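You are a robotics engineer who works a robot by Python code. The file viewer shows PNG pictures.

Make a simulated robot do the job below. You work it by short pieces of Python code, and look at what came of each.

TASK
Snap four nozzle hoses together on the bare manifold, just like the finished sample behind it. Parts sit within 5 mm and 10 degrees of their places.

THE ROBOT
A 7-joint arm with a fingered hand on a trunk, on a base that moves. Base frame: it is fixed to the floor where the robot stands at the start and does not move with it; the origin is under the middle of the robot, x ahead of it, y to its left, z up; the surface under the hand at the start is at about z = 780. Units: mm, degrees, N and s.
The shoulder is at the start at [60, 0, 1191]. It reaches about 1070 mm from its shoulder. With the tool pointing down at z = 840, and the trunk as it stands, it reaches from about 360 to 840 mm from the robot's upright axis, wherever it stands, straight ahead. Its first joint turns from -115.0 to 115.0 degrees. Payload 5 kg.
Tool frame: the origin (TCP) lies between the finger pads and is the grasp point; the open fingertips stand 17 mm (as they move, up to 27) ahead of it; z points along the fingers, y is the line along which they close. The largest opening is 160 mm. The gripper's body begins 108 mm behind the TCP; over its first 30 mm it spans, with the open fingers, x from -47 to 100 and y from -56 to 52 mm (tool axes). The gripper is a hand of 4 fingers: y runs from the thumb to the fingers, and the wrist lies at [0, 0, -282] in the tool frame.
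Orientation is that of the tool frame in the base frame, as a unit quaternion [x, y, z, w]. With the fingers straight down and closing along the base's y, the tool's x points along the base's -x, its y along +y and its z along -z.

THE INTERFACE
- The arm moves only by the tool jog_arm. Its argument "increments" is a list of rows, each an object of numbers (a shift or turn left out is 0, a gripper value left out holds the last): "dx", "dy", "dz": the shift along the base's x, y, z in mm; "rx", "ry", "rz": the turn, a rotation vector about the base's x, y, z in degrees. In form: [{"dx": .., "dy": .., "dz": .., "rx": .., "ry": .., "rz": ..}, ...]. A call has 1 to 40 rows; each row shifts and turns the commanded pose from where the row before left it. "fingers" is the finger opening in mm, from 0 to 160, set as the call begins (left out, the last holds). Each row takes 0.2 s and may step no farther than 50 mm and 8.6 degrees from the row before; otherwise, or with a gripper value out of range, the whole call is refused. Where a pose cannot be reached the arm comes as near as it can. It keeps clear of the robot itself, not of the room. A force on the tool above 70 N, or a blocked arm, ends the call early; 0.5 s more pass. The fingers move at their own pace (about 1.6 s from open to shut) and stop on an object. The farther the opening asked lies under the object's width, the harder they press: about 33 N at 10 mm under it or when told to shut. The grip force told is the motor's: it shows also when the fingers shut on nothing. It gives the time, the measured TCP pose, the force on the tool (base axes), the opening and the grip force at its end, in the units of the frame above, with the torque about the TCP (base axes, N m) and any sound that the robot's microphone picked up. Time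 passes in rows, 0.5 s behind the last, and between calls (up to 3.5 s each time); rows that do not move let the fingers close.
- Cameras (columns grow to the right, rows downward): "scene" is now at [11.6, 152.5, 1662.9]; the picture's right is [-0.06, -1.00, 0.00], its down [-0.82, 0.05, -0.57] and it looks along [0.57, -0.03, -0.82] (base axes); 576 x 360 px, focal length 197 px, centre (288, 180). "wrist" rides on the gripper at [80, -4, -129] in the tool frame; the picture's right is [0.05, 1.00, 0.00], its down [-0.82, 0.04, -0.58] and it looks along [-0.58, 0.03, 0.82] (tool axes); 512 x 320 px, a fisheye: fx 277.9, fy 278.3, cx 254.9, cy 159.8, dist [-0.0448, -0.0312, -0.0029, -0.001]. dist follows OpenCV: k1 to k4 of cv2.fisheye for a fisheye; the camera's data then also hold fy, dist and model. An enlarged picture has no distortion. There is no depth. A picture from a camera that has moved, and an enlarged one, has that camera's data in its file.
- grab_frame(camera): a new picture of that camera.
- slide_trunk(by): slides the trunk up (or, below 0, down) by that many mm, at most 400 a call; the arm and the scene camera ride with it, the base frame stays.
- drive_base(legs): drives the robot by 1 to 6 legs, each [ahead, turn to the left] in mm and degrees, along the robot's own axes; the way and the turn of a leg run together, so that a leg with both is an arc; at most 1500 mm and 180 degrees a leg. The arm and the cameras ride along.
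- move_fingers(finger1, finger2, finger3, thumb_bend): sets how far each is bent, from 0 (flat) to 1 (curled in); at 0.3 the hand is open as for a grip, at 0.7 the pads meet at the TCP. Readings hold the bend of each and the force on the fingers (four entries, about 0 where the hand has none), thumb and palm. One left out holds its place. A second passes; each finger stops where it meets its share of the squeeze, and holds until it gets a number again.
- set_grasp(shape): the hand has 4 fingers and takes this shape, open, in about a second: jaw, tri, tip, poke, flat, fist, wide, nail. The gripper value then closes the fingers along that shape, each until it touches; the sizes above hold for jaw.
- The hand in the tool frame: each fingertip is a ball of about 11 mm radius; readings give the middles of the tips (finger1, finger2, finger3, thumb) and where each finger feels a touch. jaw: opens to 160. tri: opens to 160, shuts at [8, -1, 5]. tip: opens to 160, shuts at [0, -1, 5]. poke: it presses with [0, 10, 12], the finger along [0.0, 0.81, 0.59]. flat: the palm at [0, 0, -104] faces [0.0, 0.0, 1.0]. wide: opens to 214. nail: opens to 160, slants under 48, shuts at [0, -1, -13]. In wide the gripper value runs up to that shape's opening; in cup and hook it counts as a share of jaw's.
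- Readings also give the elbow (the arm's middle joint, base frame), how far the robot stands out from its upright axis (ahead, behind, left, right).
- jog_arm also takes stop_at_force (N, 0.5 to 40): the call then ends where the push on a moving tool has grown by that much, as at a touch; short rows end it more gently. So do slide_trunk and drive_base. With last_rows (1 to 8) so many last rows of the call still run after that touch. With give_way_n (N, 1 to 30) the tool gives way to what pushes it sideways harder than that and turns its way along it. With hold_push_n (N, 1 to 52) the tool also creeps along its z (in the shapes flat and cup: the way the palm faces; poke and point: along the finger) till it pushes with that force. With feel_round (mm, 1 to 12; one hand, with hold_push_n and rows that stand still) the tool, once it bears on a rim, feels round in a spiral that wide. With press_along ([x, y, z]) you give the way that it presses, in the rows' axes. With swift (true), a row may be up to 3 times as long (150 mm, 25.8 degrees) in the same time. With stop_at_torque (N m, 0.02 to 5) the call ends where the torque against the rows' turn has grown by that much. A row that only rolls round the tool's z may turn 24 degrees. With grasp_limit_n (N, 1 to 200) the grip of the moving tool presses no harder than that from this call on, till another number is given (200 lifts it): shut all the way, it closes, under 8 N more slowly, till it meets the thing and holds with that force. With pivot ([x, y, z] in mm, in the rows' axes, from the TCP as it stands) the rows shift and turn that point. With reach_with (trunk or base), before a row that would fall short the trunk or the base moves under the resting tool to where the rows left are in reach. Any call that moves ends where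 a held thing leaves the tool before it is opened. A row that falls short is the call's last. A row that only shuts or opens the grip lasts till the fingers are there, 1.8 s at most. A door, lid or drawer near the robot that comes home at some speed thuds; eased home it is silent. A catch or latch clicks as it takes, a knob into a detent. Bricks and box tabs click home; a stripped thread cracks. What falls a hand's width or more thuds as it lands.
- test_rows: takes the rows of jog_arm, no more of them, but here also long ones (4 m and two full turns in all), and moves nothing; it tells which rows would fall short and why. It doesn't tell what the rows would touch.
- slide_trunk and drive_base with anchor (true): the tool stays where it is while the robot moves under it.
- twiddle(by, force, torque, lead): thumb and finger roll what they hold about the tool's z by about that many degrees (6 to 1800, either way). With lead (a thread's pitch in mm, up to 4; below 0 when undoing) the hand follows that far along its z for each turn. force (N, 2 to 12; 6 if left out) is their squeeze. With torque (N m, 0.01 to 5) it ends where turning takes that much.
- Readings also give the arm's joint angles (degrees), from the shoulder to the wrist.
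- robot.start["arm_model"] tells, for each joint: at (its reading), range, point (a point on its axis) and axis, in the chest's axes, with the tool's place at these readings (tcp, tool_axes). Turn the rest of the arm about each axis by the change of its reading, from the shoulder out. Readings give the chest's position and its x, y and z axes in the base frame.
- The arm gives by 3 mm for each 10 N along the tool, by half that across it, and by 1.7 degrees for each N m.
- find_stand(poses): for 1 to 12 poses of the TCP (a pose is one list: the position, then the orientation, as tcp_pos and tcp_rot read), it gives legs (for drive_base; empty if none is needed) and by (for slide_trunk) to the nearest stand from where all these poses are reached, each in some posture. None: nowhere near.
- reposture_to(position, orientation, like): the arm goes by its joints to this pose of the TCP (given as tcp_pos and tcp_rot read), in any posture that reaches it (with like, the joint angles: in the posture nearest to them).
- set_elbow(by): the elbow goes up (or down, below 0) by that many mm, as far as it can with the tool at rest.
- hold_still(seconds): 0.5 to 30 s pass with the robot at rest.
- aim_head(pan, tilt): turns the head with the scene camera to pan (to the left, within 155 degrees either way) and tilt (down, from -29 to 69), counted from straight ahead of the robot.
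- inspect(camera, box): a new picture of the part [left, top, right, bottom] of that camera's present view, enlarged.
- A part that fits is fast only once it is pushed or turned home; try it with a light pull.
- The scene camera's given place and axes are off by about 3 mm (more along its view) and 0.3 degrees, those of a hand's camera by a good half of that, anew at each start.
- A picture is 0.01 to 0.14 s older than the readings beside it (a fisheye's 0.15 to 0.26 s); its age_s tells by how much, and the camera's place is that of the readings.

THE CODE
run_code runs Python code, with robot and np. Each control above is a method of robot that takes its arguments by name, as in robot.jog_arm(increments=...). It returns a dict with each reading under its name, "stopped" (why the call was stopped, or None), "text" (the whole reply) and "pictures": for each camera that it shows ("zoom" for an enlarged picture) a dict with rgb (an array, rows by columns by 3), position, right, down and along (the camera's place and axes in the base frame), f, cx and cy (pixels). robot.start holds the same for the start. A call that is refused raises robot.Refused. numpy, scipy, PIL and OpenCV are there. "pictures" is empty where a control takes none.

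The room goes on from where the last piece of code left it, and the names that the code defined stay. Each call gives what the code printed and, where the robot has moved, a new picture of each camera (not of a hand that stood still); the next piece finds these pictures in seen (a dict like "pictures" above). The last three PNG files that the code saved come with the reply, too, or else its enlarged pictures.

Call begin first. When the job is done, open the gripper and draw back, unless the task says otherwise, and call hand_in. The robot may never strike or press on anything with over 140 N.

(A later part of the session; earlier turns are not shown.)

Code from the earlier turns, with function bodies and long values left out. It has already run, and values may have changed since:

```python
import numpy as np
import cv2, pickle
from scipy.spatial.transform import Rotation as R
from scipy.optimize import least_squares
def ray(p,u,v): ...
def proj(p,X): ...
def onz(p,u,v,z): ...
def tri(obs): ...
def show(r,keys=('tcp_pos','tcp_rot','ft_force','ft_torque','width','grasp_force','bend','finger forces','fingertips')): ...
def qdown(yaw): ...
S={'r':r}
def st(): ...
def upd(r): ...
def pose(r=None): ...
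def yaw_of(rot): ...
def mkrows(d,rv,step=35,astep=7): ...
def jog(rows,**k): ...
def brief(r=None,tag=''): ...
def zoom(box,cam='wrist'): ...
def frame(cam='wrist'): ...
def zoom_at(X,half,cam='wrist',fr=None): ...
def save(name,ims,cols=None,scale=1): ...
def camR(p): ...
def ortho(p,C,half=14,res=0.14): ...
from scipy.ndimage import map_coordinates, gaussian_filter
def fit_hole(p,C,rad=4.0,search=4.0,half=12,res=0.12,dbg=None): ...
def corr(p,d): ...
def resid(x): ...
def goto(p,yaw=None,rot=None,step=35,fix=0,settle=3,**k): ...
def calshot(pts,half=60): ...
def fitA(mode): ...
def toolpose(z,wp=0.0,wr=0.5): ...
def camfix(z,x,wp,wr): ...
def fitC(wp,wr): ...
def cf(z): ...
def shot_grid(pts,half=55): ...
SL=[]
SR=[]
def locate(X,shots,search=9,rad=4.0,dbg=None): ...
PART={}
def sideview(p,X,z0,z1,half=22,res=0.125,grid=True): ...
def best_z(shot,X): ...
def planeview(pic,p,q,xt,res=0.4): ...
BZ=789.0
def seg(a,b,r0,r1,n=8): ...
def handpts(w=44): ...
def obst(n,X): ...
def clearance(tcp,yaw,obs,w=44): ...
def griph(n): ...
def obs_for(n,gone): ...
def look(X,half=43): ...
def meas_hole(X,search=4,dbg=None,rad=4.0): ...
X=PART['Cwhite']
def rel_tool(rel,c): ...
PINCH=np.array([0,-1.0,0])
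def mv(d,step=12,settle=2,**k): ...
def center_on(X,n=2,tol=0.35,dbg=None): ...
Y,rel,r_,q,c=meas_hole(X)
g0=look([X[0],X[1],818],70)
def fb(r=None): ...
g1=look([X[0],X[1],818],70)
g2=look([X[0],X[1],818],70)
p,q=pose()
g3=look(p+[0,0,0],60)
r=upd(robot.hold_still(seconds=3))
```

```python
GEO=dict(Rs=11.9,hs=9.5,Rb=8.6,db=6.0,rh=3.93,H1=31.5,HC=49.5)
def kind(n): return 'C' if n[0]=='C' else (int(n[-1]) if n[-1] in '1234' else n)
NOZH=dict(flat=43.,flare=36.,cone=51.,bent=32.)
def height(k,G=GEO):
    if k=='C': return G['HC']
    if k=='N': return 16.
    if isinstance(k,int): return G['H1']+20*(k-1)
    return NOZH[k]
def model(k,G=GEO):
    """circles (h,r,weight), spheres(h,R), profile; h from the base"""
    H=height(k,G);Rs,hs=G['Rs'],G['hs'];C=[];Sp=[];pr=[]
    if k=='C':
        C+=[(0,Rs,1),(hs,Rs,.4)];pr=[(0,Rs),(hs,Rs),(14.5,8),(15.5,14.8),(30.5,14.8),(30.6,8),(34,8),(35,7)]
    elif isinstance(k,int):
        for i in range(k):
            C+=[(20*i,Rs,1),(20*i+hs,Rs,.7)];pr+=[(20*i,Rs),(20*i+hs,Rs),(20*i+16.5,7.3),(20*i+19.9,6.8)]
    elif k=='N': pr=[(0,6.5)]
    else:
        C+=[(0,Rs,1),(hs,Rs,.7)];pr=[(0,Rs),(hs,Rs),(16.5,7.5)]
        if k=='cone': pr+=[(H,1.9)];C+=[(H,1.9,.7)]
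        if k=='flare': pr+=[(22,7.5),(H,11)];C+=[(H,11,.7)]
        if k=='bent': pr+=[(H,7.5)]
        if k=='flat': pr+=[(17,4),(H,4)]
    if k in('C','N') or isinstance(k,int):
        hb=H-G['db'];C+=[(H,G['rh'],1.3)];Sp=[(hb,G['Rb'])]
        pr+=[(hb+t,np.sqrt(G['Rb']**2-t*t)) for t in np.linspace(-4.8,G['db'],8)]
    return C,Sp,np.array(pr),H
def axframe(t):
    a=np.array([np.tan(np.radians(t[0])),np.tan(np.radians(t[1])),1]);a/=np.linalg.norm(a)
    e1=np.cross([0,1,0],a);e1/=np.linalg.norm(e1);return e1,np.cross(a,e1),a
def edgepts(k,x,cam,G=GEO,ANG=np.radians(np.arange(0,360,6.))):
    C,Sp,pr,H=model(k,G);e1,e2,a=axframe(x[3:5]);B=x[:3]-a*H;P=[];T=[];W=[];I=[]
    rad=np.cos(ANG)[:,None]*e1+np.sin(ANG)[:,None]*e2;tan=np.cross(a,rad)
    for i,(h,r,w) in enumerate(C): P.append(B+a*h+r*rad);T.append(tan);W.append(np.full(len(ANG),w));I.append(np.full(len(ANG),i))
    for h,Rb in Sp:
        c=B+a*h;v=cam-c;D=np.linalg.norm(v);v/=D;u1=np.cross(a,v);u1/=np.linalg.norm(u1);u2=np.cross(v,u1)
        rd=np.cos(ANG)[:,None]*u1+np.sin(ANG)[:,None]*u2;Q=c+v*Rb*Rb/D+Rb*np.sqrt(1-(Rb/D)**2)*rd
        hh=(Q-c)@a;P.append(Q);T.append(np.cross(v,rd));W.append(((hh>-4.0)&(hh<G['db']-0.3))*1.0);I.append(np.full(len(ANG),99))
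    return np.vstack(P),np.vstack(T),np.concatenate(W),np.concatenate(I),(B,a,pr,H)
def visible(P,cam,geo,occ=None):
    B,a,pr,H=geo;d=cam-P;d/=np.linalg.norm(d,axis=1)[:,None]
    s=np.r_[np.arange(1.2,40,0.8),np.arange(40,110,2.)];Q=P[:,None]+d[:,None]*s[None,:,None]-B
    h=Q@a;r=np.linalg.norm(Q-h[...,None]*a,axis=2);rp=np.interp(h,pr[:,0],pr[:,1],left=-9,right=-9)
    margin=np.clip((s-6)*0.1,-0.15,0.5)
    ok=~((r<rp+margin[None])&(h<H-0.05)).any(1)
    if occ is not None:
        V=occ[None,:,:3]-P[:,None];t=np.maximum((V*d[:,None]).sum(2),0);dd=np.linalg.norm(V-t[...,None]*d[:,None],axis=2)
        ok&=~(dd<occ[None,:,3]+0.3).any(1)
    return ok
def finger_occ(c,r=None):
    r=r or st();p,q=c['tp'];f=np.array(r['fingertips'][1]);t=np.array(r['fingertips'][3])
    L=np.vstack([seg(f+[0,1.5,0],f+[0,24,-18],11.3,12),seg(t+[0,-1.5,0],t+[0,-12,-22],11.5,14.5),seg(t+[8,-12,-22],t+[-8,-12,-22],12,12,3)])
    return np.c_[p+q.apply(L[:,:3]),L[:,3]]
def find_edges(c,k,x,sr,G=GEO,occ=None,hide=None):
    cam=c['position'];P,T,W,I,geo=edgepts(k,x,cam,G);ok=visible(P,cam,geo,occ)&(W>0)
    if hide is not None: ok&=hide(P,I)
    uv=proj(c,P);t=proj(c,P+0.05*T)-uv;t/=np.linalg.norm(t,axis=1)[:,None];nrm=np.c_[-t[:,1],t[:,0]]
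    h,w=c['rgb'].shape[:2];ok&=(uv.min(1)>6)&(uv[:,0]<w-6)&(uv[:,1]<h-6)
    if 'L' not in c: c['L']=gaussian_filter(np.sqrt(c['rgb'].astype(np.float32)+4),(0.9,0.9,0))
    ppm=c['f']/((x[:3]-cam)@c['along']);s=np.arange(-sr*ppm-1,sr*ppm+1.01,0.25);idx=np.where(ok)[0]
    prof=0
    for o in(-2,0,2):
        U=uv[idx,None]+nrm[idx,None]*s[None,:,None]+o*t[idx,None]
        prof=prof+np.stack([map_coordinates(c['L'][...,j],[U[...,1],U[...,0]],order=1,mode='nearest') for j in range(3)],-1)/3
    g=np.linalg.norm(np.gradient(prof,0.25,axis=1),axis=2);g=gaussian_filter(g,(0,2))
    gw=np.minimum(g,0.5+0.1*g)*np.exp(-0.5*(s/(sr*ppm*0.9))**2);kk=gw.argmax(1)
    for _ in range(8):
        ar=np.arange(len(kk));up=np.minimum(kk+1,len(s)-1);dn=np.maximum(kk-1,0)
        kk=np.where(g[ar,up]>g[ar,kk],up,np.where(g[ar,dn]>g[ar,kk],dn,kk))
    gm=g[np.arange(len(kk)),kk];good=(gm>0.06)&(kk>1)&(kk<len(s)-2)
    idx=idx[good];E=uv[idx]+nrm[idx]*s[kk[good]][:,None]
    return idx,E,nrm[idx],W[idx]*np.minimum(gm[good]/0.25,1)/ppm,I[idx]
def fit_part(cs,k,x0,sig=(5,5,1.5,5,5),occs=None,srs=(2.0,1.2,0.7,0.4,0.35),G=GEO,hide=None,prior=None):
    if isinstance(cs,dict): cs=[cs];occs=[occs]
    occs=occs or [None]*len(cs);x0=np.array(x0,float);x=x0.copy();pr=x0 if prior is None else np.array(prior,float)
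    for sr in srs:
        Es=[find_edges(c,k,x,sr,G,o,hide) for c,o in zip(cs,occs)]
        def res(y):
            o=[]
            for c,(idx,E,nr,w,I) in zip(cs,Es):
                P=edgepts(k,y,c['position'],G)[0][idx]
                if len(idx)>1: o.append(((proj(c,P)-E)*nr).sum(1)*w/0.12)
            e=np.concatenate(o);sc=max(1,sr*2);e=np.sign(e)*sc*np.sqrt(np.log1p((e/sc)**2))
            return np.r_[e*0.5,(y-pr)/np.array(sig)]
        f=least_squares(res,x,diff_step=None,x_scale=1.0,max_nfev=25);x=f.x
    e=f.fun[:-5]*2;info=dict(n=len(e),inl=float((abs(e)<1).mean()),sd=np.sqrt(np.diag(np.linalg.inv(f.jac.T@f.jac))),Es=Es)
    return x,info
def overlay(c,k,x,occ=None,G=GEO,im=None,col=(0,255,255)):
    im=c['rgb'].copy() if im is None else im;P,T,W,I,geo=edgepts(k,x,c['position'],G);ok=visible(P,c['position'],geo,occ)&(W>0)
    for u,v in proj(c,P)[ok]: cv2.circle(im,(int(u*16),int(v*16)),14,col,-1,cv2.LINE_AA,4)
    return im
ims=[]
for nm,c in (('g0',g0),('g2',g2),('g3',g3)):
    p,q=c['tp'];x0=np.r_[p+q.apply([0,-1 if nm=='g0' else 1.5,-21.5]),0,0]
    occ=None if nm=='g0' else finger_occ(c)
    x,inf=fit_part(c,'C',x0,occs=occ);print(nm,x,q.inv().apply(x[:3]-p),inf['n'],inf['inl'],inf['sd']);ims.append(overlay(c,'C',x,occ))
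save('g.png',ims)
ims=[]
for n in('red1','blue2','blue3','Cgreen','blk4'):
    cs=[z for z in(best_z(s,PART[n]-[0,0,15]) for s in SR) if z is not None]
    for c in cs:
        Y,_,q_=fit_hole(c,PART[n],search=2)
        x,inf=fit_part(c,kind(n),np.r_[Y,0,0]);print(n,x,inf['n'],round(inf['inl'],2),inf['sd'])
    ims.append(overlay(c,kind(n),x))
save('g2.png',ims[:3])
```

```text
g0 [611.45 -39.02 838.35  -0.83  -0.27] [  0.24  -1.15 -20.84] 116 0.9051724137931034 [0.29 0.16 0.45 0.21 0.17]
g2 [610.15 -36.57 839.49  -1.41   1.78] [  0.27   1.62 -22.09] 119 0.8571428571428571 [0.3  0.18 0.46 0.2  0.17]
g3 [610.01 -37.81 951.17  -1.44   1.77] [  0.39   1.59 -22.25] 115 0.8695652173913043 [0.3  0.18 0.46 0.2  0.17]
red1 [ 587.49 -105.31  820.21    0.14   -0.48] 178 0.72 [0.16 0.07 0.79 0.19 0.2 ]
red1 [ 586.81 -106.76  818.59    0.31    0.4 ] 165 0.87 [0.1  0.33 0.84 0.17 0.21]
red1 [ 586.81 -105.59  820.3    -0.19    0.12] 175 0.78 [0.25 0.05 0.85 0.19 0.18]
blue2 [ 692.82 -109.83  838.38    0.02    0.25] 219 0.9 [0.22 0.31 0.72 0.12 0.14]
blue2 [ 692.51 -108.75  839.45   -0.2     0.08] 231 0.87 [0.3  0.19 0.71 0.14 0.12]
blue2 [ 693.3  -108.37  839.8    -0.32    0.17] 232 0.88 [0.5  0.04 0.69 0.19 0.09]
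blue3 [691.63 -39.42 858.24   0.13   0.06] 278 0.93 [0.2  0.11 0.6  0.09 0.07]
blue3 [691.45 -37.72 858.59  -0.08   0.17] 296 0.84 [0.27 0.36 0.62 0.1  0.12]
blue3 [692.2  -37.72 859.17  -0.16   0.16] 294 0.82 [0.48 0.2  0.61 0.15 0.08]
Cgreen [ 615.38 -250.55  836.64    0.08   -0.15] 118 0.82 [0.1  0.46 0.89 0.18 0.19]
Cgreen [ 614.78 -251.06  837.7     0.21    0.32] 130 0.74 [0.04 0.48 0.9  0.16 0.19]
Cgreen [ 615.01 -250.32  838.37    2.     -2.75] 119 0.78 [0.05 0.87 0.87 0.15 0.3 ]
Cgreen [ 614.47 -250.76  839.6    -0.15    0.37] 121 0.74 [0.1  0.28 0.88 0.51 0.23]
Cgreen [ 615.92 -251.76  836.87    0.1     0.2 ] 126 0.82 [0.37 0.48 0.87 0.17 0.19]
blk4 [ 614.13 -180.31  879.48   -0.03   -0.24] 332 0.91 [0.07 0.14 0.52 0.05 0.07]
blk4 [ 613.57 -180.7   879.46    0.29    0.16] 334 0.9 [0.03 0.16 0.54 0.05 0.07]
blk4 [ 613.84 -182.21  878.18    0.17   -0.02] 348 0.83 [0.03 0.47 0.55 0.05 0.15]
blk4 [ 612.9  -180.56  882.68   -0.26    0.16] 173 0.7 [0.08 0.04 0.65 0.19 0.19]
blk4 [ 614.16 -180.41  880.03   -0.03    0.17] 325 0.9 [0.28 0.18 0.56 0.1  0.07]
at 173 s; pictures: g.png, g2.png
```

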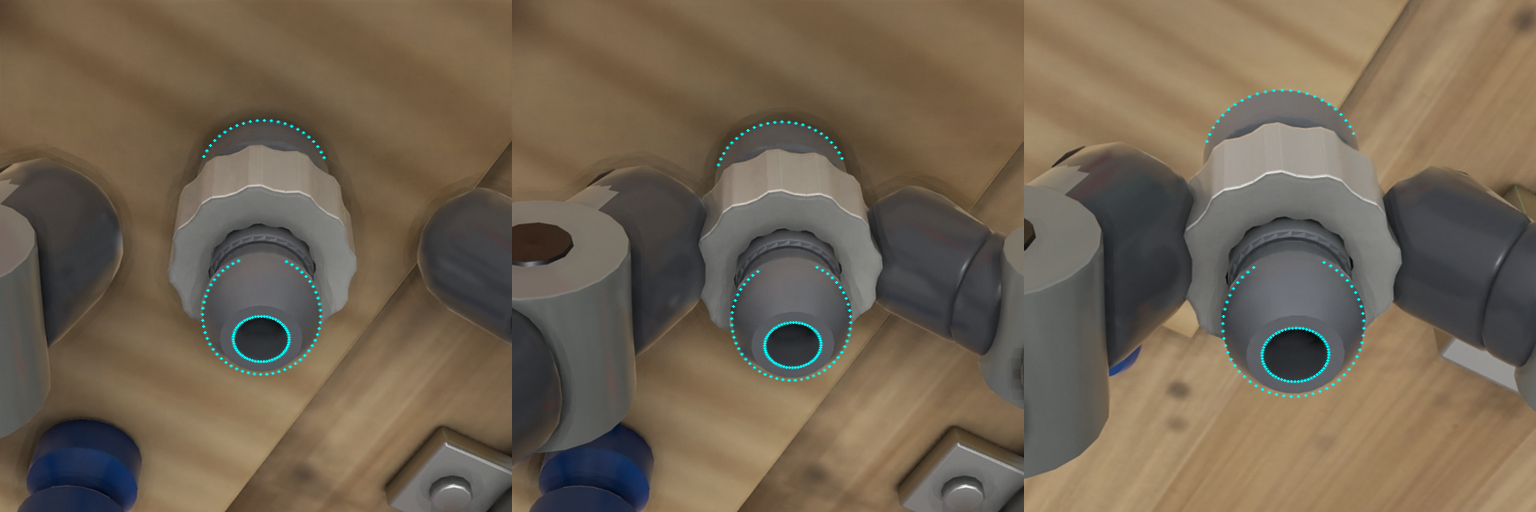

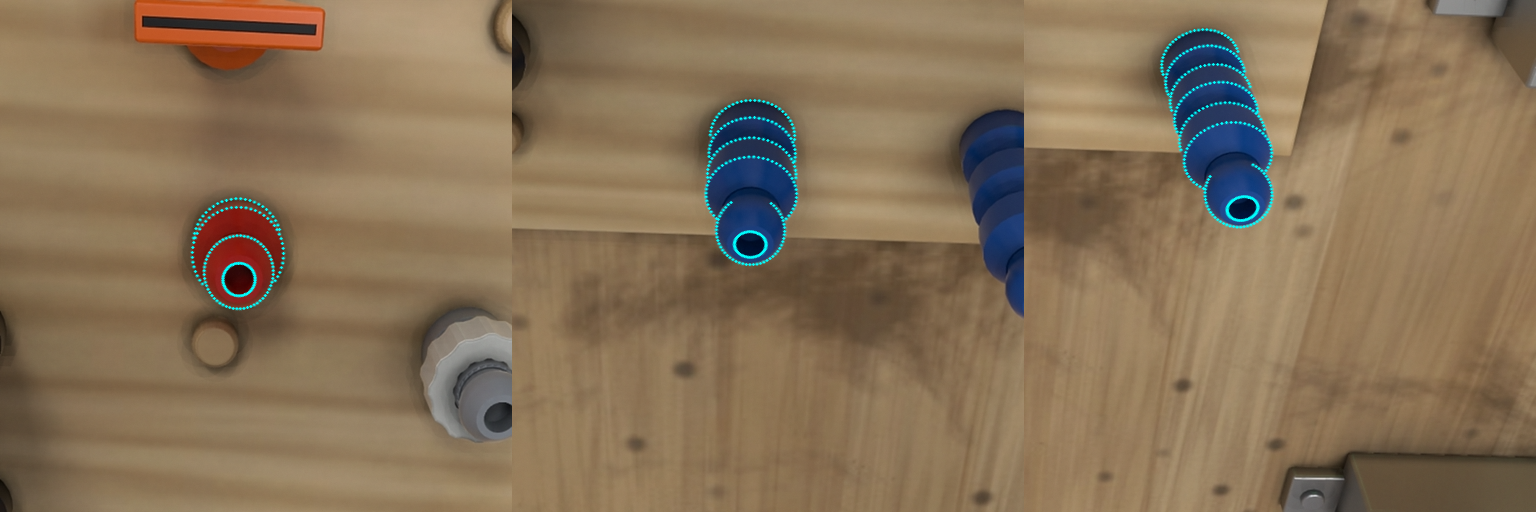

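```python
data=[]
for sh,names in((SR,('red1','blue2','blue3','Cgreen','Cwhite','blk4','blk1')),(SL,('blue1','yel1','green1','white1','Cyel','Cred','blue4','blk3'))):
    for n in names:
        for s in sh:
            c=best_z(s,PART[n]-[0,0,15])
            if c is None: continue
            uv=proj(c,[PART[n],np.r_[PART[n][:2],BZ]])
            if uv.min()<50 or uv.max()>462: continue
            Y,_,q_=fit_hole(c,PART[n],search=2.5)
            if q_<0.8: continue
            x,inf=fit_part(c,kind(n),np.r_[Y,0,0],sig=(3,3,1,0.5,0.5))
            if inf['inl']>0.72: data.append((n,c,x,inf['Es'][0]))
for c in (g0,):
    p,q=c['tp'];x,inf=fit_part(c,'C',np.r_[p+q.apply([0,-1,-21]),0,0]);data.append(('Cwhite',c,x,inf['Es'][0]))
print(len(data))
keys=list(GEO)
from scipy.sparse import lil_matrix
def gres(v,split=False):
    G=dict(zip(keys,v[:len(keys)]));o=[]
    for j,(n,c,x,(idx,E,nr,w,I)) in enumerate(data):
        y=v[len(keys)+5*j:][:5];P=edgepts(kind(n),y,c['position'],G)[0][idx]
        e=((proj(c,P)-E)*nr).sum(1)*w/0.12;e=np.sign(e)*np.sqrt(np.log1p(e**2))
        o.append(np.r_[e*0.5,(y[2]-PART[n][2])/0.6,y[3:]/0.2])
    return o if split else np.concatenate(o)
v0=np.r_[[GEO[k] for k in keys],np.concatenate([d[2] for d in data])]
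L=[len(a) for a in gres(v0,True)];Sp_=lil_matrix((sum(L),len(v0)));a=0
for j,l in enumerate(L): Sp_[a:a+l,:len(keys)]=1;Sp_[a:a+l,len(keys)+5*j:len(keys)+5*j+5]=1;a+=l
f=least_squares(gres,v0,jac_sparsity=Sp_,max_nfev=30);print(dict(zip(keys,f.x[:7].round(2))),f.cost,0.5*(gres(v0)**2).sum())
GEO.update(dict(zip(keys,f.x[:7])))
for j,d in enumerate(data): print(d[0],f.x[7+5*j:][:5],end='; ')
```

```text
48
{'Rs': np.float64(11.87), 'hs': np.float64(9.08), 'Rb': np.float64(8.69), 'db': np.float64(6.68), 'rh': np.float64(3.89), 'H1': np.float64(30.61), 'HC': np.float64(48.69)} 480.4965167069266 754.417730125141
red1 [ 587.66 -105.36  821.06   -0.03   -0.18]; red1 [ 586.98 -106.08  820.33    0.12    0.05]; red1 [ 586.59 -105.62  821.01    0.07    0.08]; blue2 [ 692.23 -109.    840.28    0.08    0.1 ]; blue2 [ 691.91 -109.15  840.91   -0.02    0.15]; blue2 [ 692.45 -108.4   840.91    0.08    0.15]; blue3 [690.9  -39.06 860.4    0.08   0.07]; blue3 [690.58 -38.87 860.51  -0.04   0.21]; blue3 [690.98 -38.24 860.7    0.02   0.22]; Cgreen [ 615.59 -249.49  838.74    0.     -0.16]; Cgreen [ 614.78 -250.5   838.84    0.11    0.04]; Cgreen [ 614.51 -250.9   839.22   -0.02    0.06]; Cgreen [ 615.18 -250.8   838.62    0.15    0.02]; Cwhite [611.85 -39.99 839.13  -0.06  -0.03]; Cwhite [611.23 -40.58 838.58   0.04  -0.01]; Cwhite [610.7  -39.93 838.91   0.11   0.14]; blk4 [ 614.33 -179.87  881.07   -0.01   -0.21]; blk4 [ 613.56 -180.3   880.83    0.26    0.16]; blk1 [ 666.9  -181.33  820.63    0.08    0.16]; blk1 [ 667.38 -181.49  820.09    0.08    0.05]; blk1 [ 667.12 -181.69  820.95    0.03    0.07]; blk1 [ 667.72 -181.18  820.85    0.03    0.05]; blue1 [591.11 458.1  820.38  -0.07   0.12]; blue1 [591.49 457.46 820.74  -0.03   0.04]; blue1 [592.92 456.71 820.29   0.05  -0.06]; blue1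 [589.97 458.43 820.52   0.17  -0.03]; blue1 [591.38 457.68 820.45   0.02  -0.14]; yel1 [588.9  592.29 820.6   -0.18   0.09]; yel1 [590.56 591.4  820.07   0.06   0.31]; yel1 [588.95 591.75 820.79   0.09  -0.12]; green1 [635.09 550.89 820.36  -0.08   0.09]; green1 [635.48 550.57 820.87   0.02   0.12]; green1 [636.81 549.9  820.45   0.14   0.04]; white1 [540.7  457.15 821.04  -0.03   0.09]; white1 [539.57 457.43 821.2    0.02  -0.07]; Cyel [525.8  507.64 838.61   0.03  -0.15]; Cyel [524.23 508.15 838.38   0.12   0.27]; Cred [681.97 651.71 838.4   -0.35  -0.21]; Cred [682.63 651.15 839.05   0.01  -0.07]; blue4 [603.87 510.72 880.49  -0.14   0.22]; blue4 [604.32 510.29 880.76  -0.07   0.19]; blue4 [603.07 510.96 880.99   0.23   0.02]; blue4 [604.26 509.74 880.66   0.06  -0.13]; blk3 [685.55 442.03 860.25  -0.07   0.16]; blk3 [686.17 440.78 860.21   0.     0.09]; blk3 [687.51 440.48 859.9    0.15  -0.01]; blk3 [684.31 442.5  860.32   0.18   0.06]; Cwhite [611.5  -38.99 838.32  -0.23  -0.06];
at 173 s; pictures: none, as the robot has not moved
```

```python
BZ=790.
TOP={i:np.r_[v,0,0] for i,v in enumerate([[656.1,312.9,835.6],[657.5,237.6,835.6],[658.9,162.5,835.6],[660.3,87.5,835.6]])}
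TK={i:'N' for i in range(4)}
HELD={}
def axis_of(x): return axframe(x[3:5])[2]
def tilt_of(a): return np.degrees([np.arctan2(a[0],a[2]),np.arctan2(a[1],a[2])])
def set_held(n,x,c):
    p,q=c['tp'];HELD.update(n=n,top=q.inv().apply(x[:3]-p),ax=q.inv().apply(axis_of(x)))
    HELD['base']=HELD['top']-HELD['ax']*height(kind(n))
def held_x(c):
    p,q=c['tp'];return np.r_[p+q.apply(HELD['top']),tilt_of(q.apply(HELD['ax']))]
def look_held(extra=0):
    p,q=pose();H=height(kind(HELD['n']));upd(robot.hold_still(seconds=0.5));fr=frame()
    A=p+q.apply(HELD['top']);B=p+q.apply(HELD['base'])-[0,0,extra]
    uv=proj(fr,[A,B]);m=uv.mean(0);half=max(48,abs(uv[0]-uv[1]).max()/2+30)
    m[1]=np.clip(m[1],half,320-half)
    z=zoom([m[0]-half,m[1]-half,m[0]+half,m[1]+half]);z['tcp']=pose();c=cf(z);c['tp']=toolpose(z,0.15,0.5);return c
def meas_held(c,srs=(2.0,1.2,0.7,0.4,0.35),upd_=True):
    n=HELD['n'];occ=finger_occ(c);x,inf=fit_part(c,kind(n),held_x(c),occs=occ,sig=(3,3,1.0,4,4),srs=srs)
    if upd_: set_held(n,x,c)
    print('  held top',HELD['top'],'base',HELD['base'],'world tilt',x[3:],'n',inf['n'],'inl %.2f'%inf['inl'])
    return x,overlay(c,kind(n),x,occ),inf
def held_occ(c):
    p,q=c['tp'];n=HELD['n'];pr=model(kind(n))[2];hh=np.arange(0,pr[-1,0],2.);rr=np.interp(hh,pr[:,0],pr[:,1])
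    ang=np.radians(np.arange(0,360,30));L=[]
    B=p+q.apply(HELD['base']);a=q.apply(HELD['ax']);e1,e2,_=axframe(tilt_of(a))
    for h,r_ in zip(hh[::2],rr[::2]):
        for t in ang: L.append(np.r_[B+a*(h+2)+(r_-3.5)*(np.cos(t)*e1+np.sin(t)*e2),4.2])
    return np.vstack([L,finger_occ(c)])
def meas_top(c,i,im=None,held=True,srs=(2.0,1.2,0.7,0.4,0.35),sz=0.7):
    occ=held_occ(c) if held else finger_occ(c);k=TK[i]
    hide=None
    x,inf=fit_part(c,k,TOP[i],occs=occ,sig=(3,3,sz)+((0.1,0.1) if k=='N' else (3,3)),srs=srs)
    print('  top',i,x,'n',inf['n'],'inl %.2f'%inf['inl'],'sd',inf['sd'])
    return x,overlay(c,k,x,occ,im=im,col=(255,0,255)),inf
def ballc(x): return x[:3]-axis_of(x)*GEO['db']
p,q=g3['tp'];x,inf=fit_part(g3,'C',np.r_[p+q.apply([0.4,1.6,-22]),-1,1.8],occs=finger_occ(g3),sig=(3,3,1,4,4));set_held('Cwhite',x,g3);print(HELD)
def upright_rot(yaw,want=(0,0,1)):
    q=qdown(yaw);a=q.apply(HELD['ax']);w=np.array(want,float);c=np.cross(a,w)
    return R.from_rotvec(c/np.linalg.norm(c)*np.arcsin(np.linalg.norm(c)))*q
goto((640,60,960),yaw=-90)
qt=upright_rot(-90);tgt=TOP[3][:3]+[0,0,45]-qt.apply(HELD['base'])
r=goto(tgt,rot=qt);brief()
c=look_held(55);xh,im,_=meas_held(c);xt,im,_=meas_top(c,3,im);save('a.png',[im],scale=1.5)
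print('base-ball',xh[:3]-axis_of(xh)*height('C')-ballc(xt))
```

```text
{'n': 'Cwhite', 'top': array([  0.84,   1.55, -22.82]), 'ax': array([ 0.01,  0.03, -1.  ]), 'base': array([ 0.56, -0.12, 25.84])}
 t 178.2 p [658.5  86.4 906.4] yaw -90.3 tilt [1.7  0.56] F [0.63, 0.09, -0.43] T [-0.01, 0.02, -0.02] w 24.3 g 32.8 stop None []
  held top [  0.86   1.43 -22.96] base [ 0.66 -0.08 25.71] world tilt [ 0.08 -0.32] n 139 inl 0.92
  top 3 [660.9   87.99 836.92   0.     0.  ] n 120 inl 0.71 sd [0.05 0.22 0.56 0.1  0.1 ]
base-ball [-2.16 -0.88 50.72]
at 179 s; pictures: scene, wrist, a.png
```

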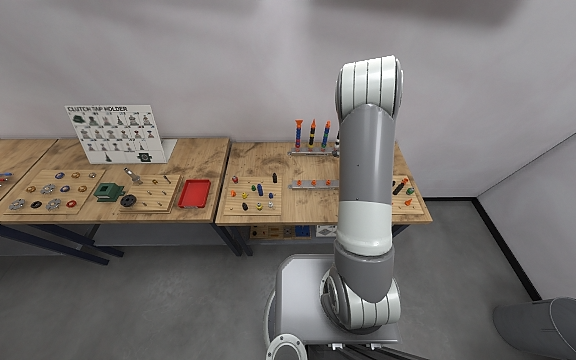

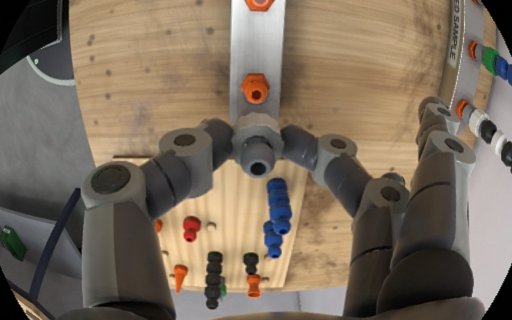

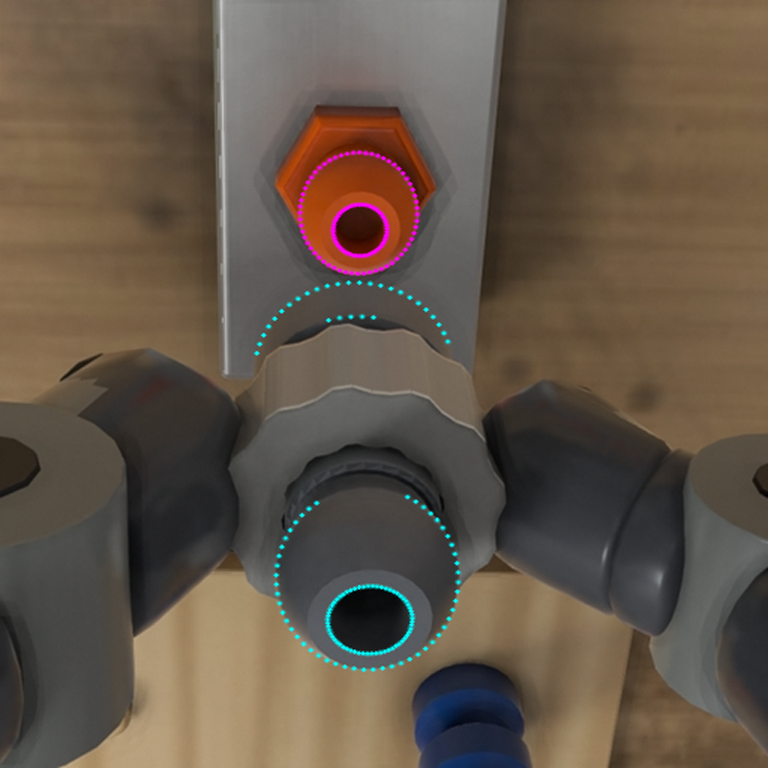

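```python
mv([2.16,0.88,0])
c=look_held(55);xh,im,_=meas_held(c,upd_=False);xt,im,_=meas_top(c,3,im)
d=xh[:3]-axis_of(xh)*height('C')-ballc(xt);print('base-ball',d);BALL=ballc(xt)
mv([-d[0],-d[1],-(d[2]-10)],step=10,stop_at_force=4);brief()
c2=look_held(20);im2=overlay(c2,'N',xt,held_occ(c2),col=(255,0,255))
def basepos():
    p,q=pose();return p+q.apply(HELD['base'])
print(basepos()-BALL)
r=jog([dict(dz=-1)]*14,stop_at_force=3);brief();print(basepos()-BALL);print(r['text'])
c3=look_held(20);xh,im3,_=meas_held(c3,upd_=False)
save('a.png',[im,im2,im3])
```

```text
held top [  0.86   1.43 -22.96] base [ 0.66 -0.08 25.71] world tilt [ 0.07 -0.38] n 138 inl 0.93
  top 3 [659.85  89.26 836.86   0.     0.01] n 119 inl 0.74 sd [0.04 0.23 0.57 0.1  0.1 ]
base-ball [ 0.83  0.08 50.71]
 t 182.1 p [659.4  86.7 866.5] yaw -90.2 tilt [1.7  0.56] F [0.32, -0.16, -0.46] T [-0.04, 0.01, 0.0] w 24.3 g 32.6 stop None []
[ 0.24 -1.65 10.63]
 t 185.7 p [659.9  87.7 851.4] yaw -90.2 tilt [1.7  0.56] F [-0.8, -0.9, -0.5] T [0.02, 0.0, 0.03] w 24.3 g 33.0 stop None []
[ 0.74 -0.65 -4.47]
clock: 185.7
tcp_pos: [659.9, 87.7, 851.4]
tcp_rot: [0.708, 0.706, 0.014, 0.007]
ft_force: [-0.8, -0.9, -0.5]
ft_torque: [0.02, 0.0, 0.03]
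width: 24.3
grasp_force: 33.0
shape: tip
bend: [0.18, 0.65, 0.27, 0.64]
finger forces: [0.0, 30.1, 0.1, 0.0, 30.2, 0.0]
fingertips: [[29.9, 105.0, -0.6], [-0.3, 20.9, 5.7], [-30.6, 94.5, 3.9], [0.4, -22.5, 3.2]]
touch: [-, [0.6, 14.2, 6.0], -, [-0.7, -14.0, 3.1]]
joint angles: [-3.7, 45.8, -22.9, 104.6, 21.2, 39.9, -48.7]
elbow: [434.4, 222.6, 1432.3]
joints allow a turn about the tool's z of: [270.0, -180.0]
trunk travel left (down, up): [-800.0, 190.0]
robot x, y, heading: [70.5, 214.2, 0.6]
stands out: [708.0, 302.0, 345.0, 345.0]
chest position: [69.9, 214.9, 1191.1]
chest axes: [[1.0, 0.0061, -0.0002], [-0.0061, 1.0, 0.0], [0.0002, 0.0, 1.0]]
head pan, tilt: [-0.1, 54.9]
  held top [  0.86   1.43 -22.96] base [ 0.66 -0.08 25.71] world tilt [ 0.09 -0.28] n 140 inl 0.94
at 186 s; pictures: scene, wrist, a.png
```

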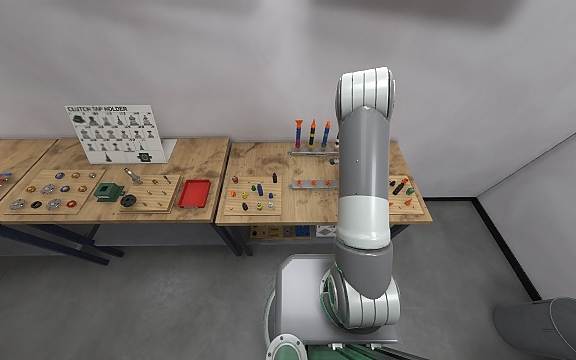

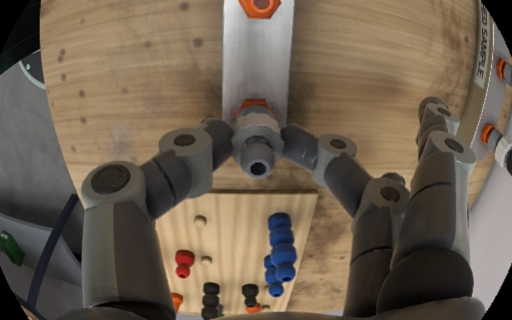

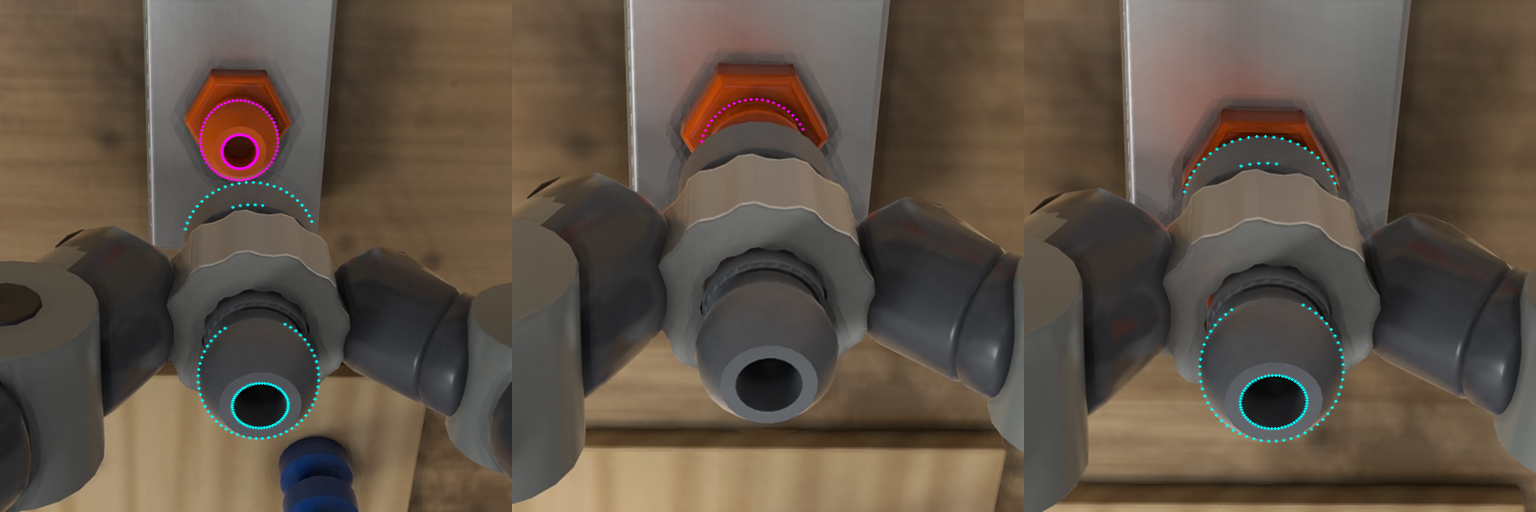

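```python
def extra(r):
    std={'stopped','text','clock','tcp_pos','tcp_rot','ft_force','ft_torque','width','grasp_force','shape','bend','finger forces','fingertips','joint angles','elbow','trunk travel left (down, up)','robot x, y, heading','stands out','chest position','chest axes','head pan, tilt','pictures','mean force','touch',"joints allow a turn about the tool's z of"}
    return {k:v for k,v in r.items() if k not in std}
for i in range(8):
    r=jog([dict(dz=-1),{},{},{}]);F=np.array(r['mean force']);print(i,basepos()-BALL,F,r['ft_torque'],r['width'],r['fingertips'][1],r['fingertips'][3],r['stopped'],extra(r))
    if extra(r) or F[2]>14 or np.hypot(*F[:2])>6: break
c3=look_held(20);xh,im3,_=meas_held(c3,upd_=False)
save('a.png',[c3,im3])
```

```text
0 [ 0.54 -0.75 -4.17] [0.14 0.23 0.65] [0.01, -0.01, 0.01] 24.3 [-0.3, 20.9, 5.7] [0.4, -22.5, 3.2] None {}
1 [ 0.31 -0.75 -4.37] [1.59 0.1  2.49] [0.01, 0.0, -0.01] 24.3 [-0.3, 20.9, 5.7] [0.4, -22.5, 3.2] None {}
2 [ 0.71 -0.65 -3.97] [0.87 0.47 6.45] [0.01, -0.01, -0.01] 24.6 [-0.3, 20.9, 5.7] [0.4, -22.5, 3.2] None {'heard': 'snap'}
  held top [  0.86   1.43 -22.96] base [ 0.66 -0.08 25.71] world tilt [0.16 0.37] n 139 inl 0.94
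at 189 s; pictures: scene, wrist, a.png
```

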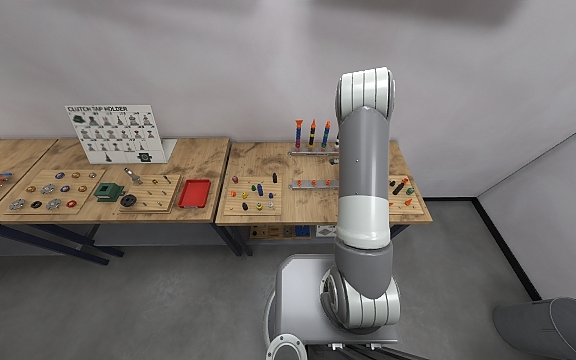

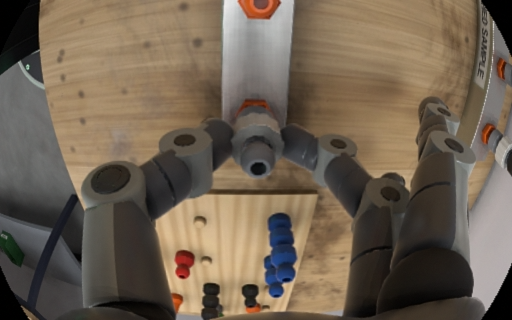

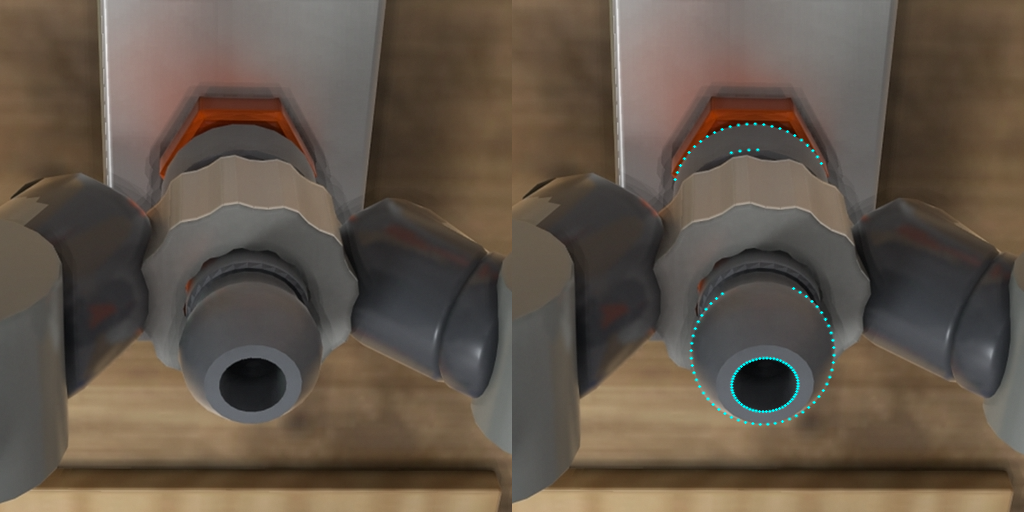

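```python
for i in range(5):
    r=jog([dict(dz=0.8),{},{},{}]);F=np.array(r['mean force']);print(i,basepos()-BALL,F,r['ft_torque'],r['stopped'],extra(r))
    if F[2]<-2.2: break
r=jog([dict(dz=F[2]*0.3),{},{},{}]);print(r['mean force'])
r=jog([{}]*6,fingers=46);brief();print(r['fingertips'],extra(r))
def look_top(i,half=55,dz=18):
    return look(TOP[i][:3]-[0,0,dz],half)
TOP[3]=np.r_[TOP[3][:3]+[0,0,38],0,0];TK[3]='C'
c=look_top(3);x,im,_=meas_top(c,3,held=False)
mv([0,0,60],step=15)
c=look_top(3);x,im2,_=meas_top(c,3,held=False)
save('a.png',[im,im2])
```

```text
0 [ 0.71 -0.65 -3.67] [1.64 0.44 5.23] [-0.01, -0.03, -0.05] None {}
1 [ 0.31 -0.65 -3.77] [ 2.69 -0.23  2.88] [-0.02, 0.0, 0.0] None {}
2 [ 0.31 -0.55 -3.67] [3.32 0.15 0.39] [0.01, 0.01, -0.01] None {}
3 [ 0.31 -0.55 -3.67] [2.76 0.1  0.67] [-0.01, 0.0, -0.03] None {}
4 [ 0.31 -0.55 -3.57] [ 3.21 -0.23 -1.84] [-0.03, -0.04, 0.01] None {}
[3.0, -0.05, -1.79]
 t 197.0 p [658.6  87.7 852.9] yaw -90.2 tilt [1.7  0.56] F [0.76, 0.03, 0.19] T [-0.04, 0.03, -0.04] w 45.9 g 0.1 stop None []
[[30.9, 123.8, -14.6], [0.2, 34.1, 6.6], [-30.4, 123.9, -14.7], [-0.5, -36.1, 4.1]] {}
  top 3 [659.89  88.28 874.89   0.26   0.28] n 137 inl 0.94 sd [0.05 0.28 0.38 0.15 0.19]
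  top 3 [659.93  87.27 875.11   0.29   0.09] n 135 inl 0.86 sd [0.05 0.25 0.52 0.2  0.16]
at 199 s; pictures: scene, wrist, a.png
```

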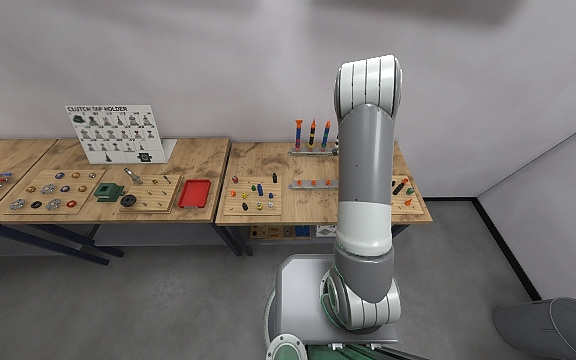

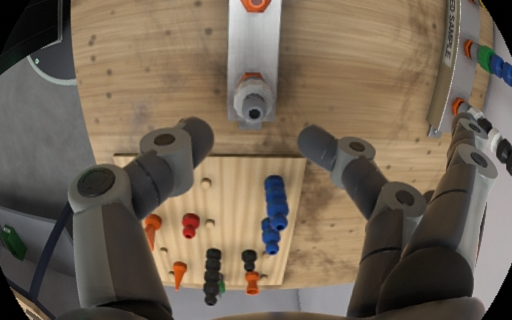

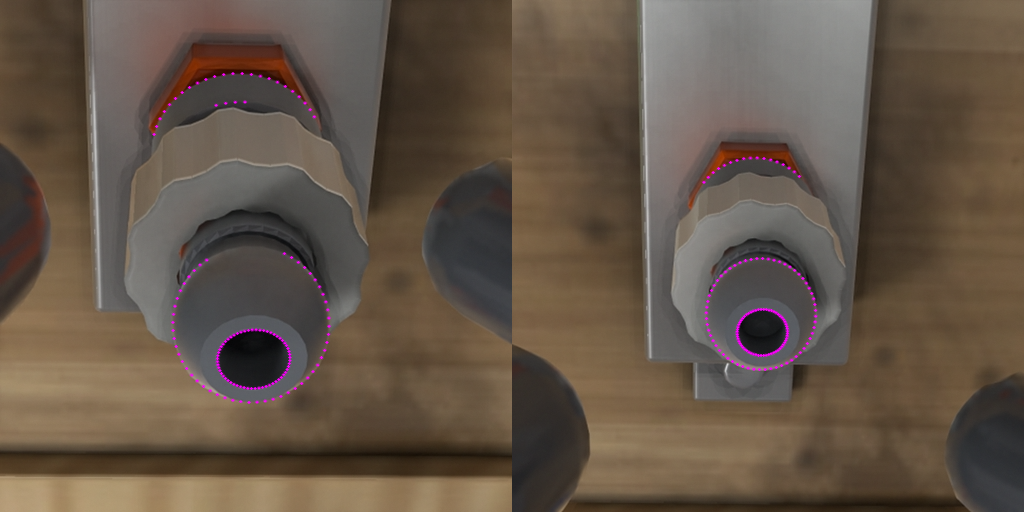

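```python
TOP[3]=np.r_[659.9,87.7,874.3,0.2,0.2];DONE=['Cwhite']
PINCH=np.array([0,0.2,0])
def handpts(w=44,idle=True):
    e=(w-44)/2
    L=[seg((0,33+e,5.5),(0,53+e*.8,-16),11.5,12),seg((0,53+e*.8,-16),(0,64+e*.5,-54),12,13),seg((0,64+e*.5,-54),(0,35,-105),13,13),
       seg((0,-34-e,4),(0,-41-e*.8,-19),11.5,13),seg((0,-41-e*.8,-19),(0,-61-e*.5,-53),13,16),seg((0,-61-e*.5,-53),(0,-35,-110),16,16)]
    for x in(-30,30):
        L+=[seg((x,124,-12),(x,107,-34),12,12),seg((x,107,-34),(x,80,-65),12,13),seg((x,80,-65),(x,38,-112),13,13)]
        if idle: L+=[seg((x,124,-12),(x,92,6),12,12),seg((x,92,6),(x,68,-55),12,13)]
    L+=[seg((60,-4,-125),(90,-4,-125),18,18)]
    return np.vstack(L)
def hose_obs(skip=None):
    return [('hose%d'%i,(TOP[i][0],TOP[i][1],15 if TK[i] in('N','C') or isinstance(TK[i],int) else 28,TOP[i][2])) for i in range(4) if i!=skip]
def gw(n): return 48 if n[0]=='C' else 40
def griph(n):
    k=kind(n)
    return 22.5 if k=='C' else (16.5 if k==1 else 15.0)
def yawtable(n,idle=True,h=None):
    o=obs_for(n,DONE)+hose_obs();X=PART[n];ys=np.arange(45,-271,-3)
    return ys,np.array([clearance([X[0],X[1],BZ+(h or griph(n))+4.5],y,o,gw(n))[0] if idle else 0 for y in ys])
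def best_yaw(n,h=None):
    ys,cl=yawtable(n,h=h);s=np.minimum(cl,22)-0.02*abs(ys+90);k=s.argmax();return float(ys[k]),float(cl[k])
def safez(): return max(960,max(TOP[i][2] for i in range(4))+75)
def travel(xy,yaw,z=None,**k):
    p,q=pose();zs=max(safez(),z or 0)
    if p[2]<zs-3: mv([0,0,zs-p[2]],step=30,settle=0)
    r=goto([xy[0],xy[1],zs],yaw=yaw,**k)
    if r['stopped']: raise RuntimeError(r['stopped'])
    p,q=pose()
    if np.linalg.norm(p-[xy[0],xy[1],zs])>5 or abs((yaw_of(q)-yaw+180)%360-180)>2: raise RuntimeError('not reached '+r['text'])
def chk(r):
    if r['stopped']: raise RuntimeError(r['text'])
    return r
def look_part(X,H):
    upd(robot.hold_still(seconds=0.5));fr=frame();uv=proj(fr,[X[:3],X[:3]-[0,0,H]]);m=uv.mean(0);half=max(45,abs(uv[0]-uv[1]).max()/2+30)
    m[1]=np.clip(m[1],half,320-half)
    z=zoom([m[0]-half,m[1]-half,m[0]+half,m[1]+half]);z['tcp']=pose();c=cf(z);c['tp']=toolpose(z,0.15,0.5);return c
def meas_part(n,x0,first=False):
    k=kind(n);c=look_part(x0,height(k));occ=finger_occ(c);x0=np.r_[x0[:2],PART[n][2],0,0]
    if first and (k=='C' or isinstance(k,int)):
        Y,_,q_=fit_hole(c,x0[:3],search=4.5)
        if q_>0.7: x0[:2]=Y[:2]
    x,inf=fit_part(c,k,x0,occs=occ,sig=(3,3,0.3,0.3,0.3),srs=(3,2,1.2,.7,.4,.35) if first else (2,1.2,.7,.4,.35))
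    p,q=c['tp'];e=x[:3]-axis_of(x)*(height(k)-griph(n))-p-q.apply(PINCH+[0,0,4.5])
    print('  part',x,'err',e,'n',inf['n'],'inl %.2f'%inf['inl'])
    if inf['inl']<0.55 or inf['n']<50: save('a.png',[overlay(c,k,x,occ)]);raise RuntimeError('poor fit')
    return x,e,c,overlay(c,k,x,occ)
def approach(n,yaw=None):
    by,cl=best_yaw(n);yaw=by if yaw is None else yaw;print(n,'yaw',yaw,'best',by,'clear %.1f'%cl)
    X=PART[n];k=kind(n);travel(X,yaw,fingers=gw(n))
    zg=BZ+griph(n)+4.5;z1=min(X[2]+28,zg+85)
    chk(goto([X[0],X[1],max(z1,905)],yaw=yaw))
    x,e,c,im=meas_part(n,np.r_[X,0,0],True)
    chk(mv([e[0],e[1],0],settle=0));chk(mv([0,0,e[2]+22],step=10,stop_at_force=4))
    x,e,c,im=meas_part(n,x)
    chk(mv([e[0],e[1],0],settle=0));chk(mv([0,0,e[2]],step=5,stop_at_force=3))
    for it in range(3):
        x,e,c,im=meas_part(n,x)
        if np.hypot(*e[:2])<0.45 or it==2: break
        chk(mv([e[0]*0.8,e[1]*0.8,0],stop_at_force=3))
    brief();set_held(n,x,c);return im
def grasp(n,force=20):
    r=jog([{}]*12,fingers=0,grasp_limit_n=6);brief();print('   ',r['fingertips'],r.get('touch'))
    if r['width']<6: raise RuntimeError('nothing in the grip')
    c=look_held();x,im,_=meas_held(c,srs=(3,2,1.2,.7,.4,.35))
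    chk(mv([0,0,10],step=2.5,settle=0,stop_at_force=10));chk(mv([0,0,max(90,905-pose()[0][2]+30)],step=20))
    r=jog([{}]*6,fingers=0,grasp_limit_n=force);brief();print('   ',r['fingertips'],r.get('touch'))
    c=look_held();x,im2,_=meas_held(c)
    return im,im2
n='Cgreen';im0=approach(n);save('a.png',[im0])
```

```text
Cgreen yaw -219.0 best -219.0 clear 18.0
  part [ 614.11 -250.9   838.74    0.18   -0.17] err [ -0.98   1.5  -87.83] n 134 inl 0.86
  part [ 614.98 -251.42  838.6     0.2    -0.31] err [ -0.42  -0.46 -22.67] n 138 inl 0.84
  part [ 614.45 -252.12  838.65    0.14   -0.27] err [-0.22 -0.04  0.33] n 140 inl 0.89
 t 213.3 p [ 614.9 -252.   816.5] yaw -218.9 tilt [0.18 0.18] F [-0.35, 0.03, 0.37] T [0.01, -0.03, 0.01] w 47.2 g 0.2 stop None []
at 213 s; pictures: scene, wrist, a.png
```

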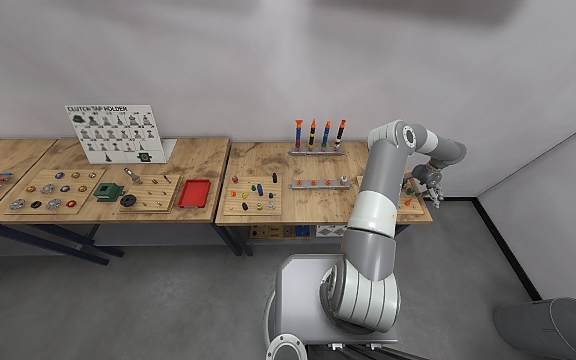

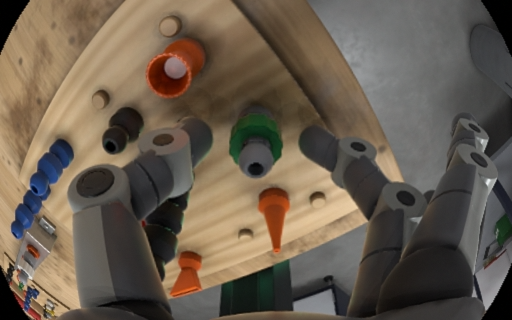

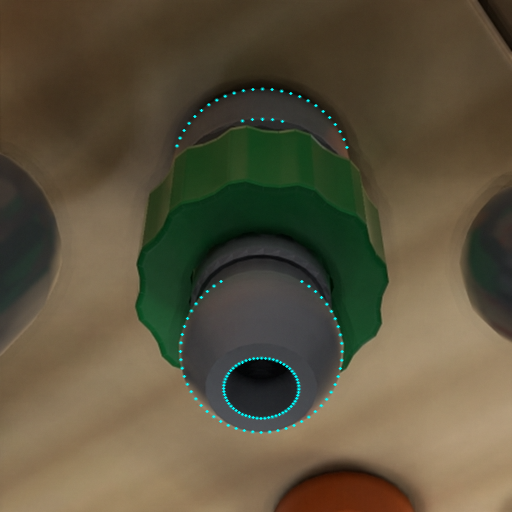

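```python
print(st()['elbow'],st()['joint angles'])
im1,im2=grasp(n)
def align(i,yaw=-90,gap=45):
    n=HELD['n'];H=height(kind(n))
    travel(TOP[i],yaw)
    qt=upright_rot(yaw);chk(goto(TOP[i][:3]+[0,0,gap]-qt.apply(HELD['base']),rot=qt,step=25))
    for it in range(4):
        c=look_held(gap+25);xh,im,ih=meas_held(c,upd_=(it==0));xt,im,inf=meas_top(c,i,im,srs=(3,2,1.2,.7,.4,.35))
        if inf['inl']<0.5 or ih['inl']<0.55: save('a.png',[im]);raise RuntimeError('poor fit')
        B=c['tp'][0]+c['tp'][1].apply(HELD['base']);d=B-ballc(xt);tl=tilt_of(c['tp'][1].apply(HELD['ax']));print('  base-ball',d,'tilt',tl)
        if np.hypot(*tl)>0.9 and it<2:
            a=c['tp'][1].apply(HELD['ax']);rv=np.degrees(np.cross(a,[0,0,1]))
            chk(jog([dict(dx=-d[0],dy=-d[1],rx=rv[0],ry=rv[1]),{},{}],pivot=list(map(float,c['tp'][1].apply(HELD['base'])))));continue
        if np.hypot(*d[:2])<0.5 or it==3: break
        chk(mv([-d[0]*0.85,-d[1]*0.85,0]))
    S['d']=d;S['ball']=ballc(xt);S['xt']=xt;print('  elbow',st()['elbow'],st()['joint angles']);return im
im3=align(2);save('a.png',[im1,im2,im3])
```

```text
[485.8, 82.4, 1270.7] [16.0, 74.7, -52.5, 71.9, 40.6, 72.5, 33.9]
 t 216.9 p [ 614.8 -252.   816.4] yaw -218.9 tilt [0.18 0.18] F [-0.12, 0.1, 0.12] T [0.04, 0.0, 0.02] w 25.1 g 5.7 stop None []
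    [[29.9, 98.2, 4.5], [-0.1, 21.3, 6.2], [-29.3, 97.7, 3.7], [-0.3, -26.1, 3.9]] [None, [0.9, 13.0, 6.0], None, [-1.2, -14.8, 3.7]]
  held top [  0.39  -0.96 -23.27] base [ 0.01 -0.81 25.42] world tilt [ 0.24 -0.33] n 140 inl 0.93
 t 221.6 p [ 614.6 -250.8  935.2] yaw -218.9 tilt [0.18 0.18] F [0.02, -0.17, -0.13] T [0.0, -0.02, 0.0] w 23.1 g 20.0 stop None []
    [[29.8, 94.8, 4.1], [-0.2, 19.6, 6.0], [-29.2, 94.9, 4.8], [-0.7, -24.4, 3.9]] [None, [-0.2, 13.1, 5.9], None, [-0.8, -14.9, 3.6]]
  held top [  0.56  -0.32 -23.69] base [ 0.11 -0.93 24.99] world tilt [-0.26 -1.02] n 140 inl 0.94
  held top [  0.44  -0.12 -23.47] base [ 0.12 -0.95 25.22] world tilt [ 0.54 -0.1 ] n 140 inl 0.89
  top 2 [659.81 163.39 836.56   0.    -0.  ] n 114 inl 0.66 sd [0.04 0.23 0.57 0.1  0.1 ]
  base-ball [-1.6   0.06 48.6 ] tilt [ 0.54 -0.1 ]
  held top [  0.44  -0.12 -23.47] base [ 0.12 -0.95 25.22] world tilt [ 0.59 -0.06] n 139 inl 0.88
  top 2 [658.61 163.5  836.66   0.    -0.  ] n 115 inl 0.68 sd [0.03 0.23 0.57 0.1  0.1 ]
  base-ball [ 0.61  0.15 48.58] tilt [ 0.6  -0.12]
  held top [  0.44  -0.12 -23.47] base [ 0.12 -0.95 25.22] world tilt [ 0.59 -0.06] n 139 inl 0.88
  top 2 [658.53 163.49 836.65   0.    -0.  ] n 115 inl 0.65 sd [0.03 0.23 0.57 0.1  0.1 ]
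  base-ball [ 0.6   0.16 48.59] tilt [ 0.6  -0.12]
  held top [  0.44  -0.12 -23.47] base [ 0.12 -0.95 25.22] world tilt [ 0.55 -0.12] n 139 inl 0.88
  top 2 [658.87 162.53 836.58   0.    -0.  ] n 113 inl 0.75 sd [0.04 0.23 0.57 0.1  0.1 ]
  base-ball [-0.29  0.05 48.19] tilt [ 0.54 -0.16]
  elbow [399.8, 272.7, 1464.6] [-16.0, 40.3, -28.0, 106.6, 17.0, 46.4, -40.6]
at 233 s; pictures: scene, wrist, a.png
```

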